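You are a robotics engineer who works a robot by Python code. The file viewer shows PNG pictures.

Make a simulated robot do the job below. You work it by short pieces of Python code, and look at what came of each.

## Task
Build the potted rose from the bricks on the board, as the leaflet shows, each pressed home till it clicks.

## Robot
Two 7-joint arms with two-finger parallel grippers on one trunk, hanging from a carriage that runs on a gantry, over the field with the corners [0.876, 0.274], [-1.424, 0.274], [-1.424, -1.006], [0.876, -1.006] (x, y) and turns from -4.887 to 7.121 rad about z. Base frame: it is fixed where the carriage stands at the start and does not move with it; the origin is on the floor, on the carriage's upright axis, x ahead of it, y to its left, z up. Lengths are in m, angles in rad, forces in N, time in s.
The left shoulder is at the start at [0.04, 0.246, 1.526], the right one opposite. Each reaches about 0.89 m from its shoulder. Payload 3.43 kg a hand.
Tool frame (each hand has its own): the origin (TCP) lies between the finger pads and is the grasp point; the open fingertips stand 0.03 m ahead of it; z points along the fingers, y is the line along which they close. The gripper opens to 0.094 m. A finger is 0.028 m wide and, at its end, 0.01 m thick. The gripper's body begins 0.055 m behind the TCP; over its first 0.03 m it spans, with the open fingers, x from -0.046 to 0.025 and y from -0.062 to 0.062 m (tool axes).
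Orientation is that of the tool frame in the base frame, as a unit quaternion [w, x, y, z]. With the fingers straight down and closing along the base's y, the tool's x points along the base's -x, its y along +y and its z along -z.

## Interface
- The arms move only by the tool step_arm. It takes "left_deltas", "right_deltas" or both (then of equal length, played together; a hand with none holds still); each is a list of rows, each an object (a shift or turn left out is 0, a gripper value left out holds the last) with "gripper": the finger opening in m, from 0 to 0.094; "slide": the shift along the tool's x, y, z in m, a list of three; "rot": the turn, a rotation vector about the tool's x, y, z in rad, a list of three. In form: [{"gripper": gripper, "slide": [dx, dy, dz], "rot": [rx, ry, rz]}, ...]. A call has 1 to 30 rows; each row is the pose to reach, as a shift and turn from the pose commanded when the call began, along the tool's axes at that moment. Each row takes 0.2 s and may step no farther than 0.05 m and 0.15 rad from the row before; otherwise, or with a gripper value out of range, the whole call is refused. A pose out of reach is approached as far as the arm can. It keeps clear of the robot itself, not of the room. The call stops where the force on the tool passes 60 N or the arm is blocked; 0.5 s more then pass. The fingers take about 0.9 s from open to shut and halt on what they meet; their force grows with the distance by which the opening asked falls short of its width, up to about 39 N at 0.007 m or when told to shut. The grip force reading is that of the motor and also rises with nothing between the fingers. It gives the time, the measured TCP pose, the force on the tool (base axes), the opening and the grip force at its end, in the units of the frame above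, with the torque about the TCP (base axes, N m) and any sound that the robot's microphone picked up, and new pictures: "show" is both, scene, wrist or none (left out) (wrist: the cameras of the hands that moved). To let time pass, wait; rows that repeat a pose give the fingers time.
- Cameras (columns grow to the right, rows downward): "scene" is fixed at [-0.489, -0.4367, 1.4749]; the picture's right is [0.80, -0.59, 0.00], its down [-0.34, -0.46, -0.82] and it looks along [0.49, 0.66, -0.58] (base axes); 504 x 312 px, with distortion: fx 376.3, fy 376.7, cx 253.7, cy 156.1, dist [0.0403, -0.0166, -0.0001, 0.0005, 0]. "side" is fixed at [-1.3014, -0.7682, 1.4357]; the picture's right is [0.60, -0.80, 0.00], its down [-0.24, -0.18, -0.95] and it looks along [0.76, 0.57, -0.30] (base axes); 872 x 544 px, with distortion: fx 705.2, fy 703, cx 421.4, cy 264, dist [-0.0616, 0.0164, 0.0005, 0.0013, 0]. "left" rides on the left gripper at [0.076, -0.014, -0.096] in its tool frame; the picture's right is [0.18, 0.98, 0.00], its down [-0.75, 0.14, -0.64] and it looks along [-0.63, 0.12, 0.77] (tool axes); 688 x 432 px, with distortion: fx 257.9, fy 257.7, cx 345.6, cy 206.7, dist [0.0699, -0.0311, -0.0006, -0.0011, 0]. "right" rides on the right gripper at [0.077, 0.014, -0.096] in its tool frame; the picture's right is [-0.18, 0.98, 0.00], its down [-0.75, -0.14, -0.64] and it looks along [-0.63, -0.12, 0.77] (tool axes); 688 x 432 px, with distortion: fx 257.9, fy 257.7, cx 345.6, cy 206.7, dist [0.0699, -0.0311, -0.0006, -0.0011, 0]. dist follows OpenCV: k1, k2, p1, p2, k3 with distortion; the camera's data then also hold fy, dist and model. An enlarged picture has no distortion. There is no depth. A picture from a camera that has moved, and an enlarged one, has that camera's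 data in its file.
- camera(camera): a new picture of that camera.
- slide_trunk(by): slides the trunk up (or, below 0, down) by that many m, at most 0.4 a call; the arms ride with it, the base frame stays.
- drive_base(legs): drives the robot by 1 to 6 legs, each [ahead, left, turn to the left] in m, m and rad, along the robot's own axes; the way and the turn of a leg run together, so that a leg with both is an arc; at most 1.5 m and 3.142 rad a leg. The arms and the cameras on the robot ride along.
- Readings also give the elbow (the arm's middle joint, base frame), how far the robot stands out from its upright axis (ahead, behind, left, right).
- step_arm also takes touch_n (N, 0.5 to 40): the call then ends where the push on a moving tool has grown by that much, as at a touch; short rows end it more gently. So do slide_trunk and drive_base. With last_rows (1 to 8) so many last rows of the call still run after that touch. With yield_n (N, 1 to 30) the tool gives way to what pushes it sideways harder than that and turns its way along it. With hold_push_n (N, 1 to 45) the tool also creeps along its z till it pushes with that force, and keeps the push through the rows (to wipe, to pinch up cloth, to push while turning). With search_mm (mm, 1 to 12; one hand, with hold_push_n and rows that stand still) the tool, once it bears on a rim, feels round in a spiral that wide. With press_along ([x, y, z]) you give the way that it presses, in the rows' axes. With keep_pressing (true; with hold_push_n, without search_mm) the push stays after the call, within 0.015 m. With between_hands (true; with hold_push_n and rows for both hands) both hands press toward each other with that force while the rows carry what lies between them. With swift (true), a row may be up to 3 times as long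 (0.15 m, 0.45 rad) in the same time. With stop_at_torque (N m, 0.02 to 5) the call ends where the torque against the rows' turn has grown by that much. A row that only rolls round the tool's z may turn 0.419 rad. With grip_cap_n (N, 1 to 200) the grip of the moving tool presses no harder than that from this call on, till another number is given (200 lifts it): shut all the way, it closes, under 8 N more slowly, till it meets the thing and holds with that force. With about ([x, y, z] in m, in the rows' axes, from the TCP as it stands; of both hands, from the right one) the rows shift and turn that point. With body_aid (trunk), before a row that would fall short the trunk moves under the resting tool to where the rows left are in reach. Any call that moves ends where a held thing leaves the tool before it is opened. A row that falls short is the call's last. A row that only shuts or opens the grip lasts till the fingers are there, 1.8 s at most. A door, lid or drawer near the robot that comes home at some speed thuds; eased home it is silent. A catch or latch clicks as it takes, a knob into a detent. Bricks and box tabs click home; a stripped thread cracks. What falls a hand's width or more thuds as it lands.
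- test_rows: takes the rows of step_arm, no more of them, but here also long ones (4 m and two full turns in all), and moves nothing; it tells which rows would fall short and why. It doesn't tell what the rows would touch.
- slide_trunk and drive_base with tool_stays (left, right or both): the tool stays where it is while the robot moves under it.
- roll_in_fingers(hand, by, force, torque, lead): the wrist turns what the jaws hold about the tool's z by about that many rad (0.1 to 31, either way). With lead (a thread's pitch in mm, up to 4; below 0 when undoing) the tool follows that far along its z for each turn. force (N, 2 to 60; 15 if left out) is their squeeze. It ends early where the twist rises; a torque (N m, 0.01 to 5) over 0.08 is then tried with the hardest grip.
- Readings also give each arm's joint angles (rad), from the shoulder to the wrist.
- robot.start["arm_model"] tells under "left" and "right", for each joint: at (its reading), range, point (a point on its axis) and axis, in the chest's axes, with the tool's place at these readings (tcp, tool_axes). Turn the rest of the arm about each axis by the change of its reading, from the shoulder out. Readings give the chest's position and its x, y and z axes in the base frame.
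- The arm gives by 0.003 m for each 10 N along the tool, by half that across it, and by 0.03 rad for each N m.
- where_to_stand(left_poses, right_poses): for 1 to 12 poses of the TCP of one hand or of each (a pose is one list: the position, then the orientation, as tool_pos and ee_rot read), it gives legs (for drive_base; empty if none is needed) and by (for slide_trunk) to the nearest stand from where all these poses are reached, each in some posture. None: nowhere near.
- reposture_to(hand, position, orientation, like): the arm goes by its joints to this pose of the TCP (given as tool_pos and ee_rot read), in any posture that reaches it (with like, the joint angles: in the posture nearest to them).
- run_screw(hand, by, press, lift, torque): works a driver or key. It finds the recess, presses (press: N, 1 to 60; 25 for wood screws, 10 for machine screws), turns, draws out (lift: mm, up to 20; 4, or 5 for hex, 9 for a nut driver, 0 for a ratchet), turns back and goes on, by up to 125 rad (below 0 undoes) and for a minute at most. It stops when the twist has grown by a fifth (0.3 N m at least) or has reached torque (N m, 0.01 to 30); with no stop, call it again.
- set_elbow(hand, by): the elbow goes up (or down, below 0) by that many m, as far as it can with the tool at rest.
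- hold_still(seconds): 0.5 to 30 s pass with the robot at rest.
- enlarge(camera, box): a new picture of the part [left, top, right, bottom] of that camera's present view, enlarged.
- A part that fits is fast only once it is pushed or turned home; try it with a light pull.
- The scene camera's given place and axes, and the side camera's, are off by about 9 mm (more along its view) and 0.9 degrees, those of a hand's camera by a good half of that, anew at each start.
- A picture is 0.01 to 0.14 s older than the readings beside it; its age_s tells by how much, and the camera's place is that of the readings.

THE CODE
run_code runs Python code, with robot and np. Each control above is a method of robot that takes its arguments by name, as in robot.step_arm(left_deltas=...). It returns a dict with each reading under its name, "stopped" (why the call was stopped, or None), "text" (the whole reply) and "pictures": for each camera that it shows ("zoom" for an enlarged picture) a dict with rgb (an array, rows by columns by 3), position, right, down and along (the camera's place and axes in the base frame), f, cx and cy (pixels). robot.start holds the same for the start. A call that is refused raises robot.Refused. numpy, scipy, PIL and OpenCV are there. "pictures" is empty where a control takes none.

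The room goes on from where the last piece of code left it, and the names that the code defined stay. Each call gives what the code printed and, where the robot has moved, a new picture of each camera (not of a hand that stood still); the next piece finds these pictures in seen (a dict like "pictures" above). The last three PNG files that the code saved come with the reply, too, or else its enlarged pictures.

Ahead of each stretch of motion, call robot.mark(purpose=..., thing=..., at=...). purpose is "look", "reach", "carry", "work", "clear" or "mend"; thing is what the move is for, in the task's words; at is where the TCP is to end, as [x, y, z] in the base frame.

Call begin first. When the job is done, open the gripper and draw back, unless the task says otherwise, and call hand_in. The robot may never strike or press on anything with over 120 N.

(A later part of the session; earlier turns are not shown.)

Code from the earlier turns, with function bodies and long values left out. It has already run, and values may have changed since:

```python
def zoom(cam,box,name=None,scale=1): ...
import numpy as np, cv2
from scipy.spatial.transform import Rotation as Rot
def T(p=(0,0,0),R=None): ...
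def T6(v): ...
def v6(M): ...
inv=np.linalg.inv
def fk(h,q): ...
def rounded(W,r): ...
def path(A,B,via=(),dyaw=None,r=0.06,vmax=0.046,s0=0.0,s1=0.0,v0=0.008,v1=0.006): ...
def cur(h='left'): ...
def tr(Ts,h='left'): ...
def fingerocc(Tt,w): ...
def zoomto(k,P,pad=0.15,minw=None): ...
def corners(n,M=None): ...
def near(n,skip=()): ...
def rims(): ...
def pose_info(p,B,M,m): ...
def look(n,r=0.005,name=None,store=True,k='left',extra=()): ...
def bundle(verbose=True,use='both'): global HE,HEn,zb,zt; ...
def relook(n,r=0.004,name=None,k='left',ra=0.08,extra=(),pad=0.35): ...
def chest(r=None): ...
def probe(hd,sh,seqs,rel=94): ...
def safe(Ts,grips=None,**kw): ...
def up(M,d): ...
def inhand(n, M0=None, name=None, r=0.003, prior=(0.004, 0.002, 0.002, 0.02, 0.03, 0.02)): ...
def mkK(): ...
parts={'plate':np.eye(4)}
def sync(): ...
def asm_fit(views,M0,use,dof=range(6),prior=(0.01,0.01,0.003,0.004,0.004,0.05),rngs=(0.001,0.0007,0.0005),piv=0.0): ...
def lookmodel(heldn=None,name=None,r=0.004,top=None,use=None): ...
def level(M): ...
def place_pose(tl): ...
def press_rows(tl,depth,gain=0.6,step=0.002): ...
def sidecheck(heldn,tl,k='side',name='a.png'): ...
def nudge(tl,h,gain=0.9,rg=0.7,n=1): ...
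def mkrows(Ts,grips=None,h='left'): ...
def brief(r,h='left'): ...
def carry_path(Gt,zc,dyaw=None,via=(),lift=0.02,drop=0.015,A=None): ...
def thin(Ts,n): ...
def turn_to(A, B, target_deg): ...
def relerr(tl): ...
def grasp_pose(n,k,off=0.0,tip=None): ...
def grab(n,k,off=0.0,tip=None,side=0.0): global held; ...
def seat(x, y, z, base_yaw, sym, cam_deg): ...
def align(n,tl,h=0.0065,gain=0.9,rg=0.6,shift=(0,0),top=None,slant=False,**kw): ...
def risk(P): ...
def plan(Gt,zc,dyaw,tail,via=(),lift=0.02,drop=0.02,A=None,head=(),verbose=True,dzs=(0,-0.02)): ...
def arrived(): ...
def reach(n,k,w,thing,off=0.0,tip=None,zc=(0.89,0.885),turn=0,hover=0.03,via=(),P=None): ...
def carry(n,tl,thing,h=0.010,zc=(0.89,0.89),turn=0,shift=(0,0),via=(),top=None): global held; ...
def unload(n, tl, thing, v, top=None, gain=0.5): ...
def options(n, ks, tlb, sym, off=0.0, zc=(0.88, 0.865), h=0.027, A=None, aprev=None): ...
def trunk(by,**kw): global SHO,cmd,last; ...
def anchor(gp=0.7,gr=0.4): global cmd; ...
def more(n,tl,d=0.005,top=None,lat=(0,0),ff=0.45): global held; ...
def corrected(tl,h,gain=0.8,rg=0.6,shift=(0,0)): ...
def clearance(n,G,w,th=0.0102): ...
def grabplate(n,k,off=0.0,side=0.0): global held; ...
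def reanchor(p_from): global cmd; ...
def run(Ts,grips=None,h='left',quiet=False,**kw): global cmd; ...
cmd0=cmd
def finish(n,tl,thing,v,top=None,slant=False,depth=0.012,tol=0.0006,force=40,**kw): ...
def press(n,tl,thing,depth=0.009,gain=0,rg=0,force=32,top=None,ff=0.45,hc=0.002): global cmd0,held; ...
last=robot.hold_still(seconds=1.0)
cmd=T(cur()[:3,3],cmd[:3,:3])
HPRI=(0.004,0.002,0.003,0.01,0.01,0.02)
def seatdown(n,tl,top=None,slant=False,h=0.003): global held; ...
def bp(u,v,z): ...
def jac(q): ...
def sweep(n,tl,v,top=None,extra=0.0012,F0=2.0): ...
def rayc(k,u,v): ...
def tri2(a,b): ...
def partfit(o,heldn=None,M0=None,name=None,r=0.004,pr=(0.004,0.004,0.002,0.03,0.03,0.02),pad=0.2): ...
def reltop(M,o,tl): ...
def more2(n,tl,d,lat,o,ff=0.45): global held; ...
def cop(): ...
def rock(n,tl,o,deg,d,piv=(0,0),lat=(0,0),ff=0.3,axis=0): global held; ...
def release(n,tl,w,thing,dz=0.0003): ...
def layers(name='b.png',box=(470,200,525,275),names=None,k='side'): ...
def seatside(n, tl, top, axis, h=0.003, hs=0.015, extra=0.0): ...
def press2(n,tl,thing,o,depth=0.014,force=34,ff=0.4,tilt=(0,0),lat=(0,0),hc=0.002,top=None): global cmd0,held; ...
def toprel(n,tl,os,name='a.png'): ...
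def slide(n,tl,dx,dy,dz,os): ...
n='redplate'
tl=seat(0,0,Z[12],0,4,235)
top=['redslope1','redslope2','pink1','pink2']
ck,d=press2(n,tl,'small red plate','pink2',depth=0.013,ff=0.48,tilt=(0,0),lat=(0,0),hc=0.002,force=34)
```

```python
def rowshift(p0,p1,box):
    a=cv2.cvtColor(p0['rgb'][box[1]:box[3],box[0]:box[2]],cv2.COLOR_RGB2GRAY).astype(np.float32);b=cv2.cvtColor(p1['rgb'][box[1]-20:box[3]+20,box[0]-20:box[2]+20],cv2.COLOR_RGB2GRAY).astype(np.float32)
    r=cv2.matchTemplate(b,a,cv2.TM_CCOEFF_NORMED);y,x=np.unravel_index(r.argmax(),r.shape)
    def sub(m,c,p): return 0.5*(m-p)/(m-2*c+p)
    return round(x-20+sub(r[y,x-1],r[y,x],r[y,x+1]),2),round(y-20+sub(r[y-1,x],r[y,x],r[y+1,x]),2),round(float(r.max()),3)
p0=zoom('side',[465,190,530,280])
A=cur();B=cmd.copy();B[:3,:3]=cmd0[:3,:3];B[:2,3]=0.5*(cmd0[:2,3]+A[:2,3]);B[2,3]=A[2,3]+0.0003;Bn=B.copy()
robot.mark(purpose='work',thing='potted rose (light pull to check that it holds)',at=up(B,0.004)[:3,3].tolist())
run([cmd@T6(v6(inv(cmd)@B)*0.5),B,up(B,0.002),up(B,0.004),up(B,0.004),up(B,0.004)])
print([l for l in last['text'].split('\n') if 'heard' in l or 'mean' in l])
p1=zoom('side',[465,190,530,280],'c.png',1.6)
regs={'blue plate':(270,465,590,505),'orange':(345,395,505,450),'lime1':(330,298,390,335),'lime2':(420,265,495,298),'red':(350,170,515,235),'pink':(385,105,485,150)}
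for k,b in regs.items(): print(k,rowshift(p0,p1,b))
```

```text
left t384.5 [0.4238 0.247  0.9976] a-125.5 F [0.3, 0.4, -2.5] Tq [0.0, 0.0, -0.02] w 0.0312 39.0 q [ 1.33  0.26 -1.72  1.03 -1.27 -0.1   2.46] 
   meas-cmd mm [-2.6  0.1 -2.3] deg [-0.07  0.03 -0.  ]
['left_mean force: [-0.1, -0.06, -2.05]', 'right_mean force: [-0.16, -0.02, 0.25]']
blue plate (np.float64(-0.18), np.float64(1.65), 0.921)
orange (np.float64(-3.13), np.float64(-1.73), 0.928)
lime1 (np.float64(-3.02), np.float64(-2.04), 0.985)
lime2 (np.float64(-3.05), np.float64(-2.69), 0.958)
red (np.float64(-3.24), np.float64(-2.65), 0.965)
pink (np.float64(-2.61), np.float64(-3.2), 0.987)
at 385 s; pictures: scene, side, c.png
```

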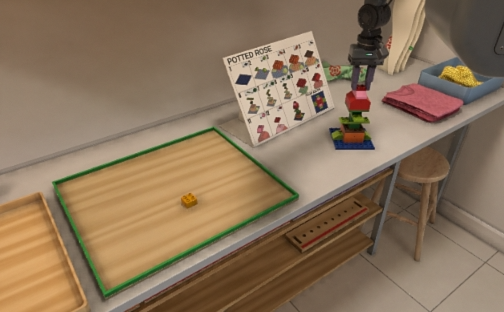

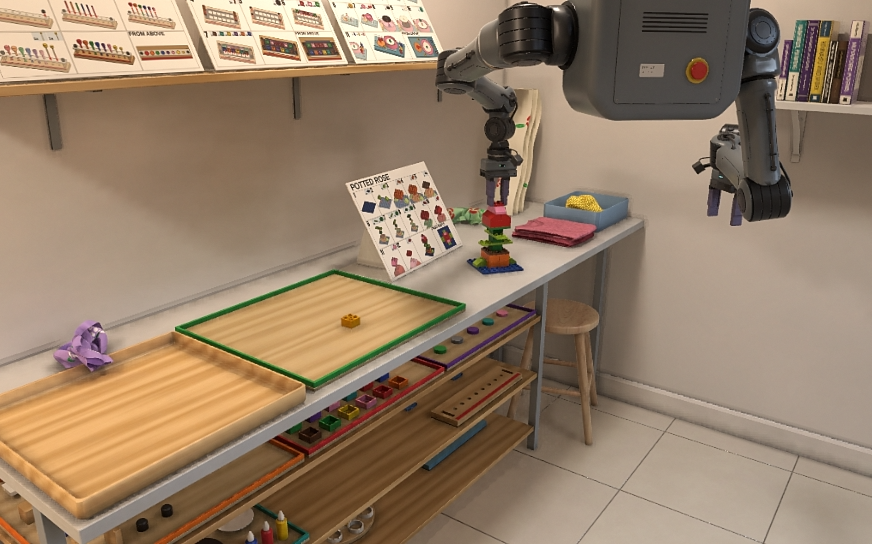

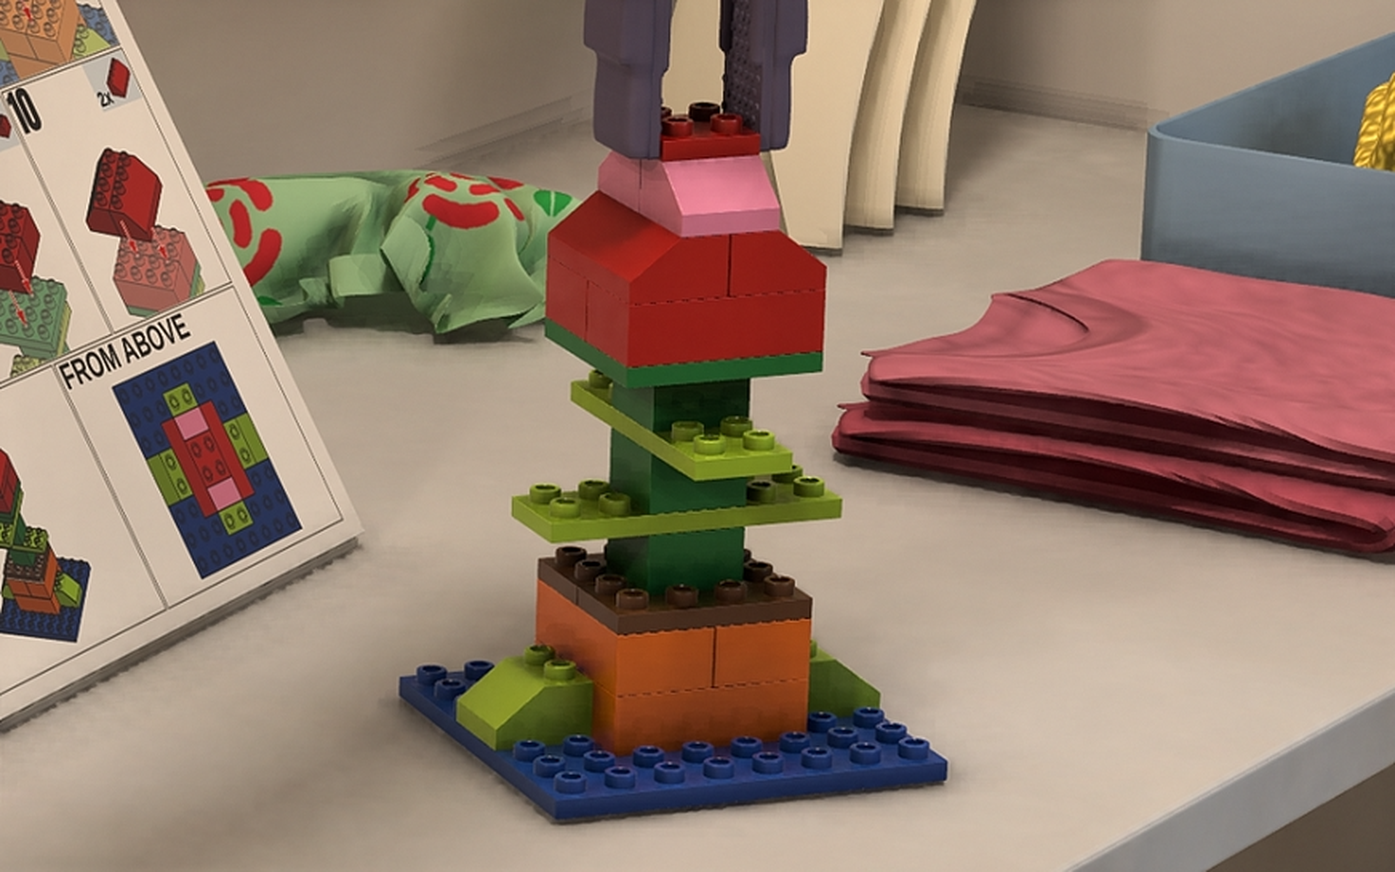

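```python
D=up(Bn,-0.0005)
robot.mark(purpose='carry',thing='potted rose (set it back on the table)',at=D[:3,3].tolist())
run([up(Bn,0.0015),D,D],[None,None,None])
E=D.copy();E[:3,3]=[0.33,0.10,1.075]
robot.mark(purpose='clear',thing='potted rose',at=E[:3,3].tolist())
P=path(D,E,[up(D,0.06)[:3,3]],r=0.04)
safe([D]+P,[0.05]+[None if i<3 else 0.085 for i in range(len(P))])
parts[n]=tl;sync()
print([l for l in last['text'].split('\n') if 'heard' in l])
z=zoom('side',[462,190,530,282],'a.png',1.6)
z=zoom('scene',[318,78,392,156],'b.png',2.4)
```

```text
left t385.2 [0.425  0.2477 0.9959] a-125.5 F [-0.6, 1.3, 2.7] Tq [0.0, 0.01, 0.03] w 0.0312 39.0 q [ 1.32  0.26 -1.72  1.03 -1.27 -0.1   2.46] 
   meas-cmd mm [-1.4  0.8  0.5] deg [ 0.09 -0.02 -0.01]
Traceback (most recent call last):
  File "code167", line 7, in <module>
    safe([D]+P,[0.05]+[None if i<3 else 0.085 for i in range(len(P))])
    ~~~~^^^^^^^^^^^^^^^^^^^^^^^^^^^^^^^^^^^^^^^^^^^^^^^^^^^^^^^^^^^^^^
  File "code31", line 5, in safe
    if not t.startswith('every'): raise RuntimeError(t)
                                  ^^^^^^^^^^^^^^^^^^^^^
RuntimeError: left hand would fall short: row 8, 9, 10 (row 8: joint 5, 7 at its end (1 is at the shoulder); short by 0.006 m and 0.0 rad; another posture of the arm reaches the last pose; with body_aid the robot looks for a place from which the rows are in reach)
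at 385 s; pictures: scene, side
```

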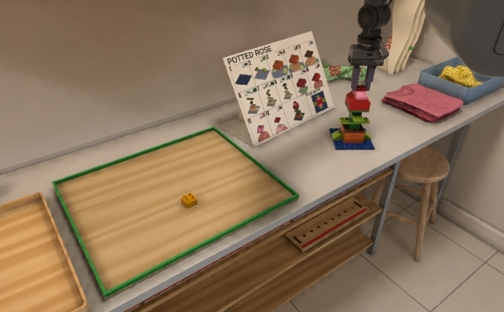

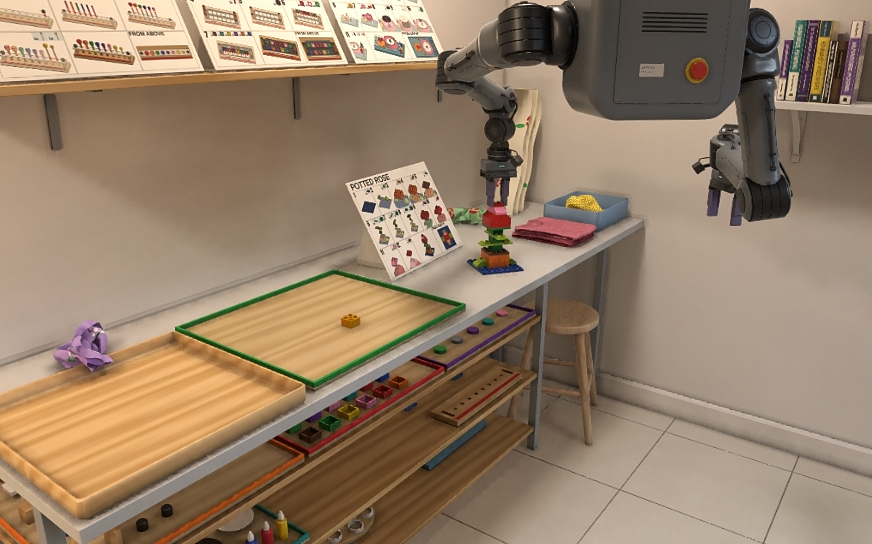

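```python
for tgt,dy in (([0.24,0.20,1.075],-20),([0.24,0.24,1.07],-30),([0.28,0.25,1.06],-30)):
    E=T(np.array(tgt),Rot.from_rotvec([0,0,np.radians(dy)]).as_matrix()@D[:3,:3])
    P=path(D,E,[up(D,0.06)[:3,3]],dyaw=np.radians(dy),r=0.04,s0=0.03);t=tr([D]+P);print(tgt,len(P),t[:80])
    if t.startswith('every'): break
robot.mark(purpose='clear',thing='potted rose',at=E[:3,3].tolist())
safe([D]+P,[0.05]+[None if i<3 else 0.085 for i in range(len(P))])
parts[n]=tl;sync()
print([l for l in last['text'].split('\n') if 'heard' in l],last['left_elbow'])
z=zoom('side',[462,190,530,282],'a.png',1.6)
z=zoom('scene',[318,78,392,156],'b.png',2.4)
```

```text
[0.24, 0.2, 1.075] 9 every row is in reach
left t388.5 [0.2378 0.202  1.0717] a-145.6 F [0.8, -0.1, -0.1] Tq [0.01, 0.03, 0.01] w 0.0847 0.0 q [ 1.6   0.82 -1.94  2.   -1.25 -0.12  2.49] 
   meas-cmd mm [-2.2  2.  -3.3] deg [-0.35  0.12 -0.08]
[] [-0.017, 0.2789, 1.433]
at 389 s; pictures: scene, left, side, a.png, b.png
```

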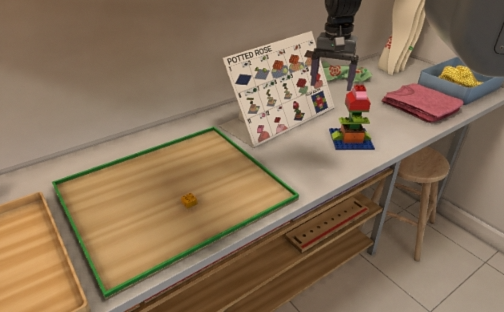

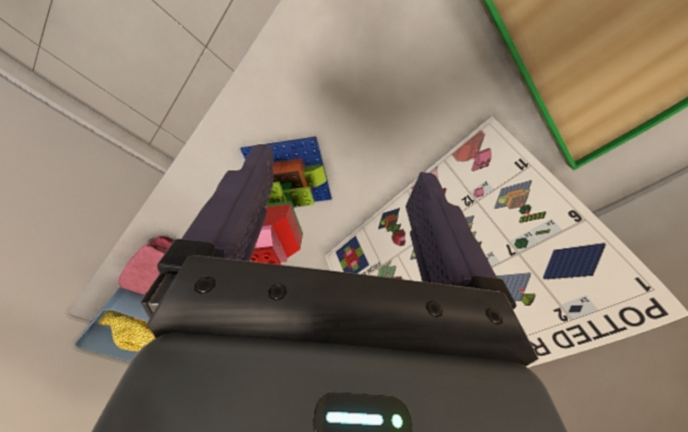

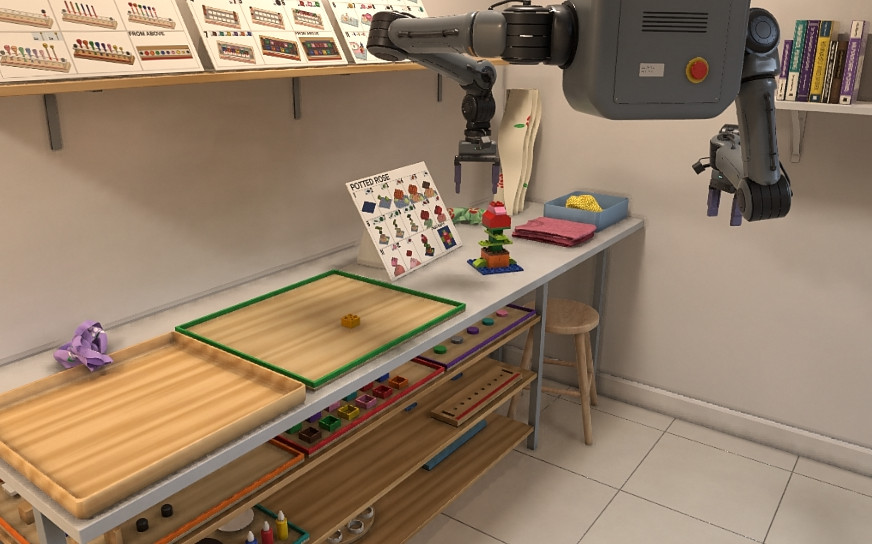

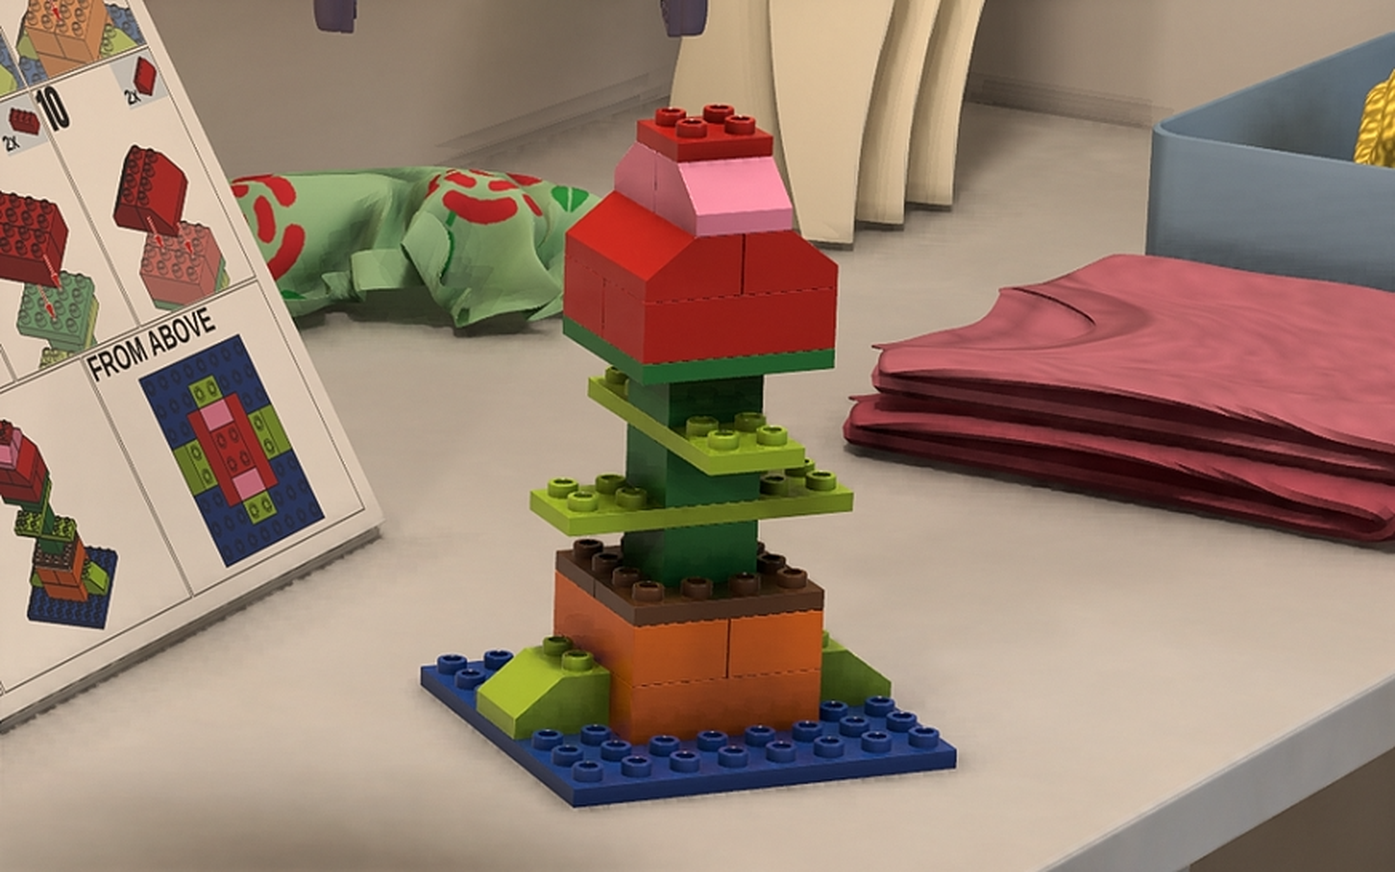

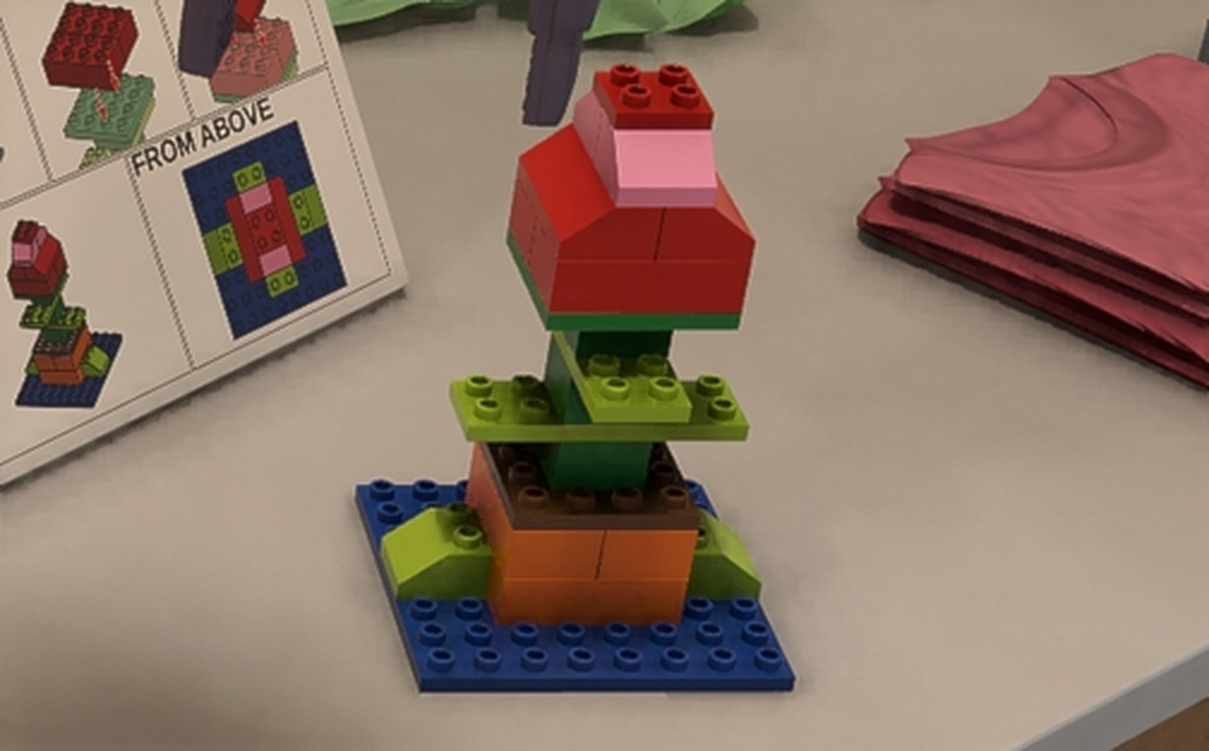

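```python
import warnings;warnings.filterwarnings('ignore')
p=layers('a.png',(462,190,530,282),names=['limeslope2','limeslope1','brown1','brown2','limeplate1','limeplate2','green44','redslope1','pink2','redplate'])
z=zoom('side',[420,222,446,266],'b.png',1.4)
```

```text
plate 0.812 973 [-2.6  0.6 -0.2]
limeslope2  n  140 med 0.28 [-0.1   0.    0.14]
limeslope1  n   40 med 0.25 [ 0.16  0.   -0.06]
brown1      n  222 med 0.49 [-0.03 -0.    0.47]
brown2      n   81 med 0.34 [0.02 0.   0.33]
limeplate1  n  237 med 0.43 [-0.02 -0.    0.37]
limeplate2  n  184 med 0.43 [-0.04  0.    0.56]
green44     n    0 med nan [  -0.01    0.   6382.15]
redslope1   n   75 med 0.18 [-0.31 -0.    0.35]
pink2       n   51 med 0.24 [-0.27 -0.    0.45]
redplate    n  157 med 0.48 [ 0.01 -0.    0.53]
at 389 s; pictures: a.png, b.png
```

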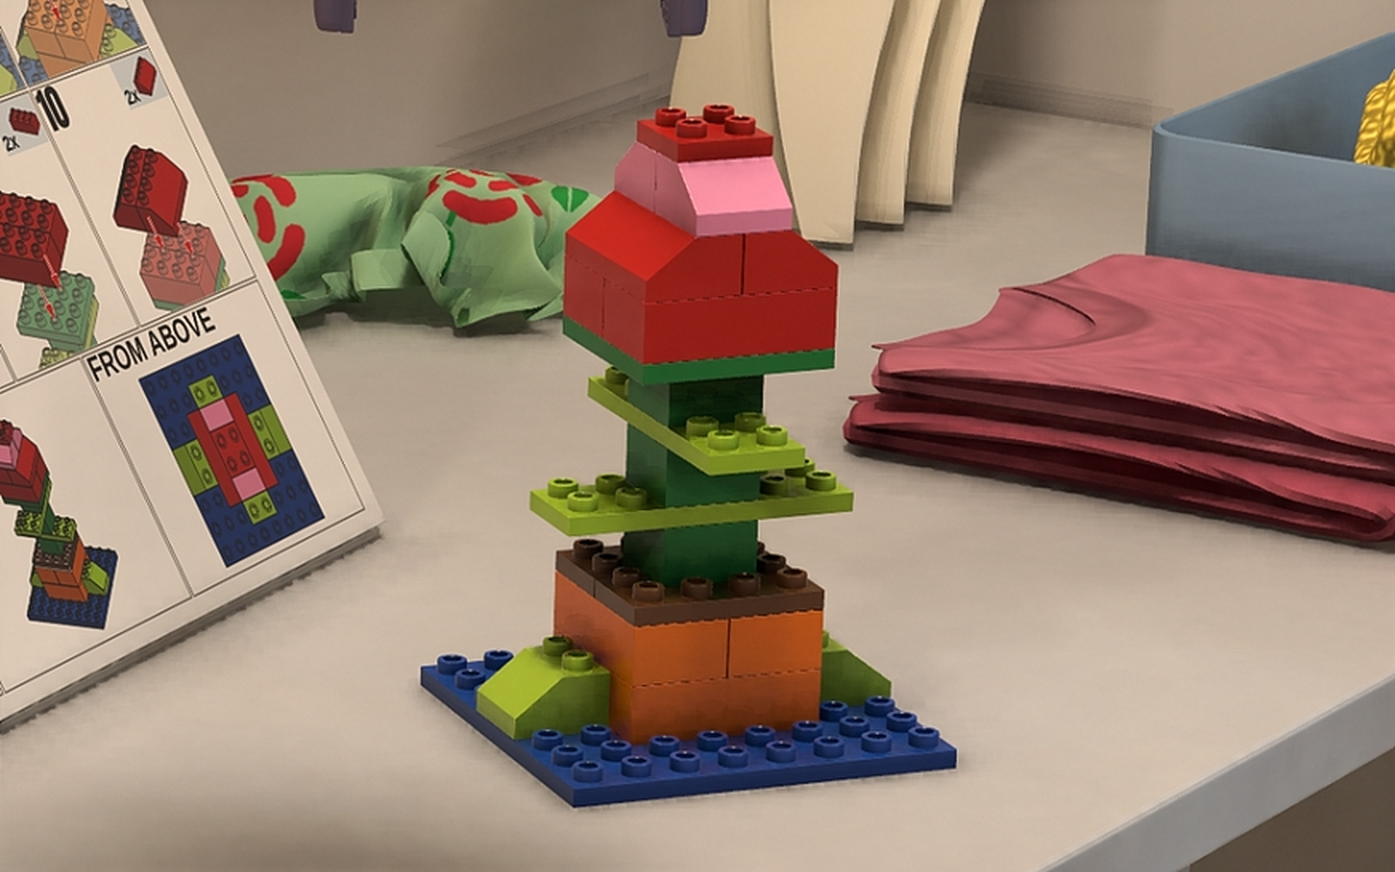

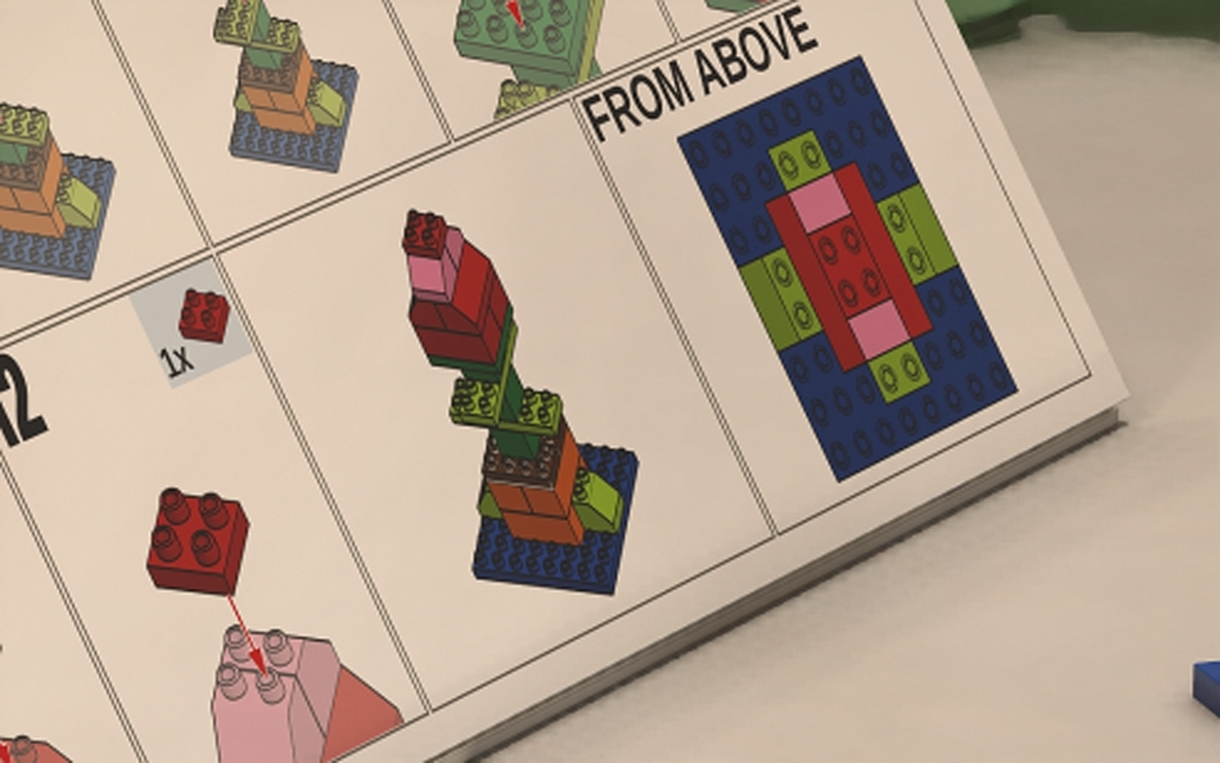

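Request:
hand_in()

```text
Handed in.
```

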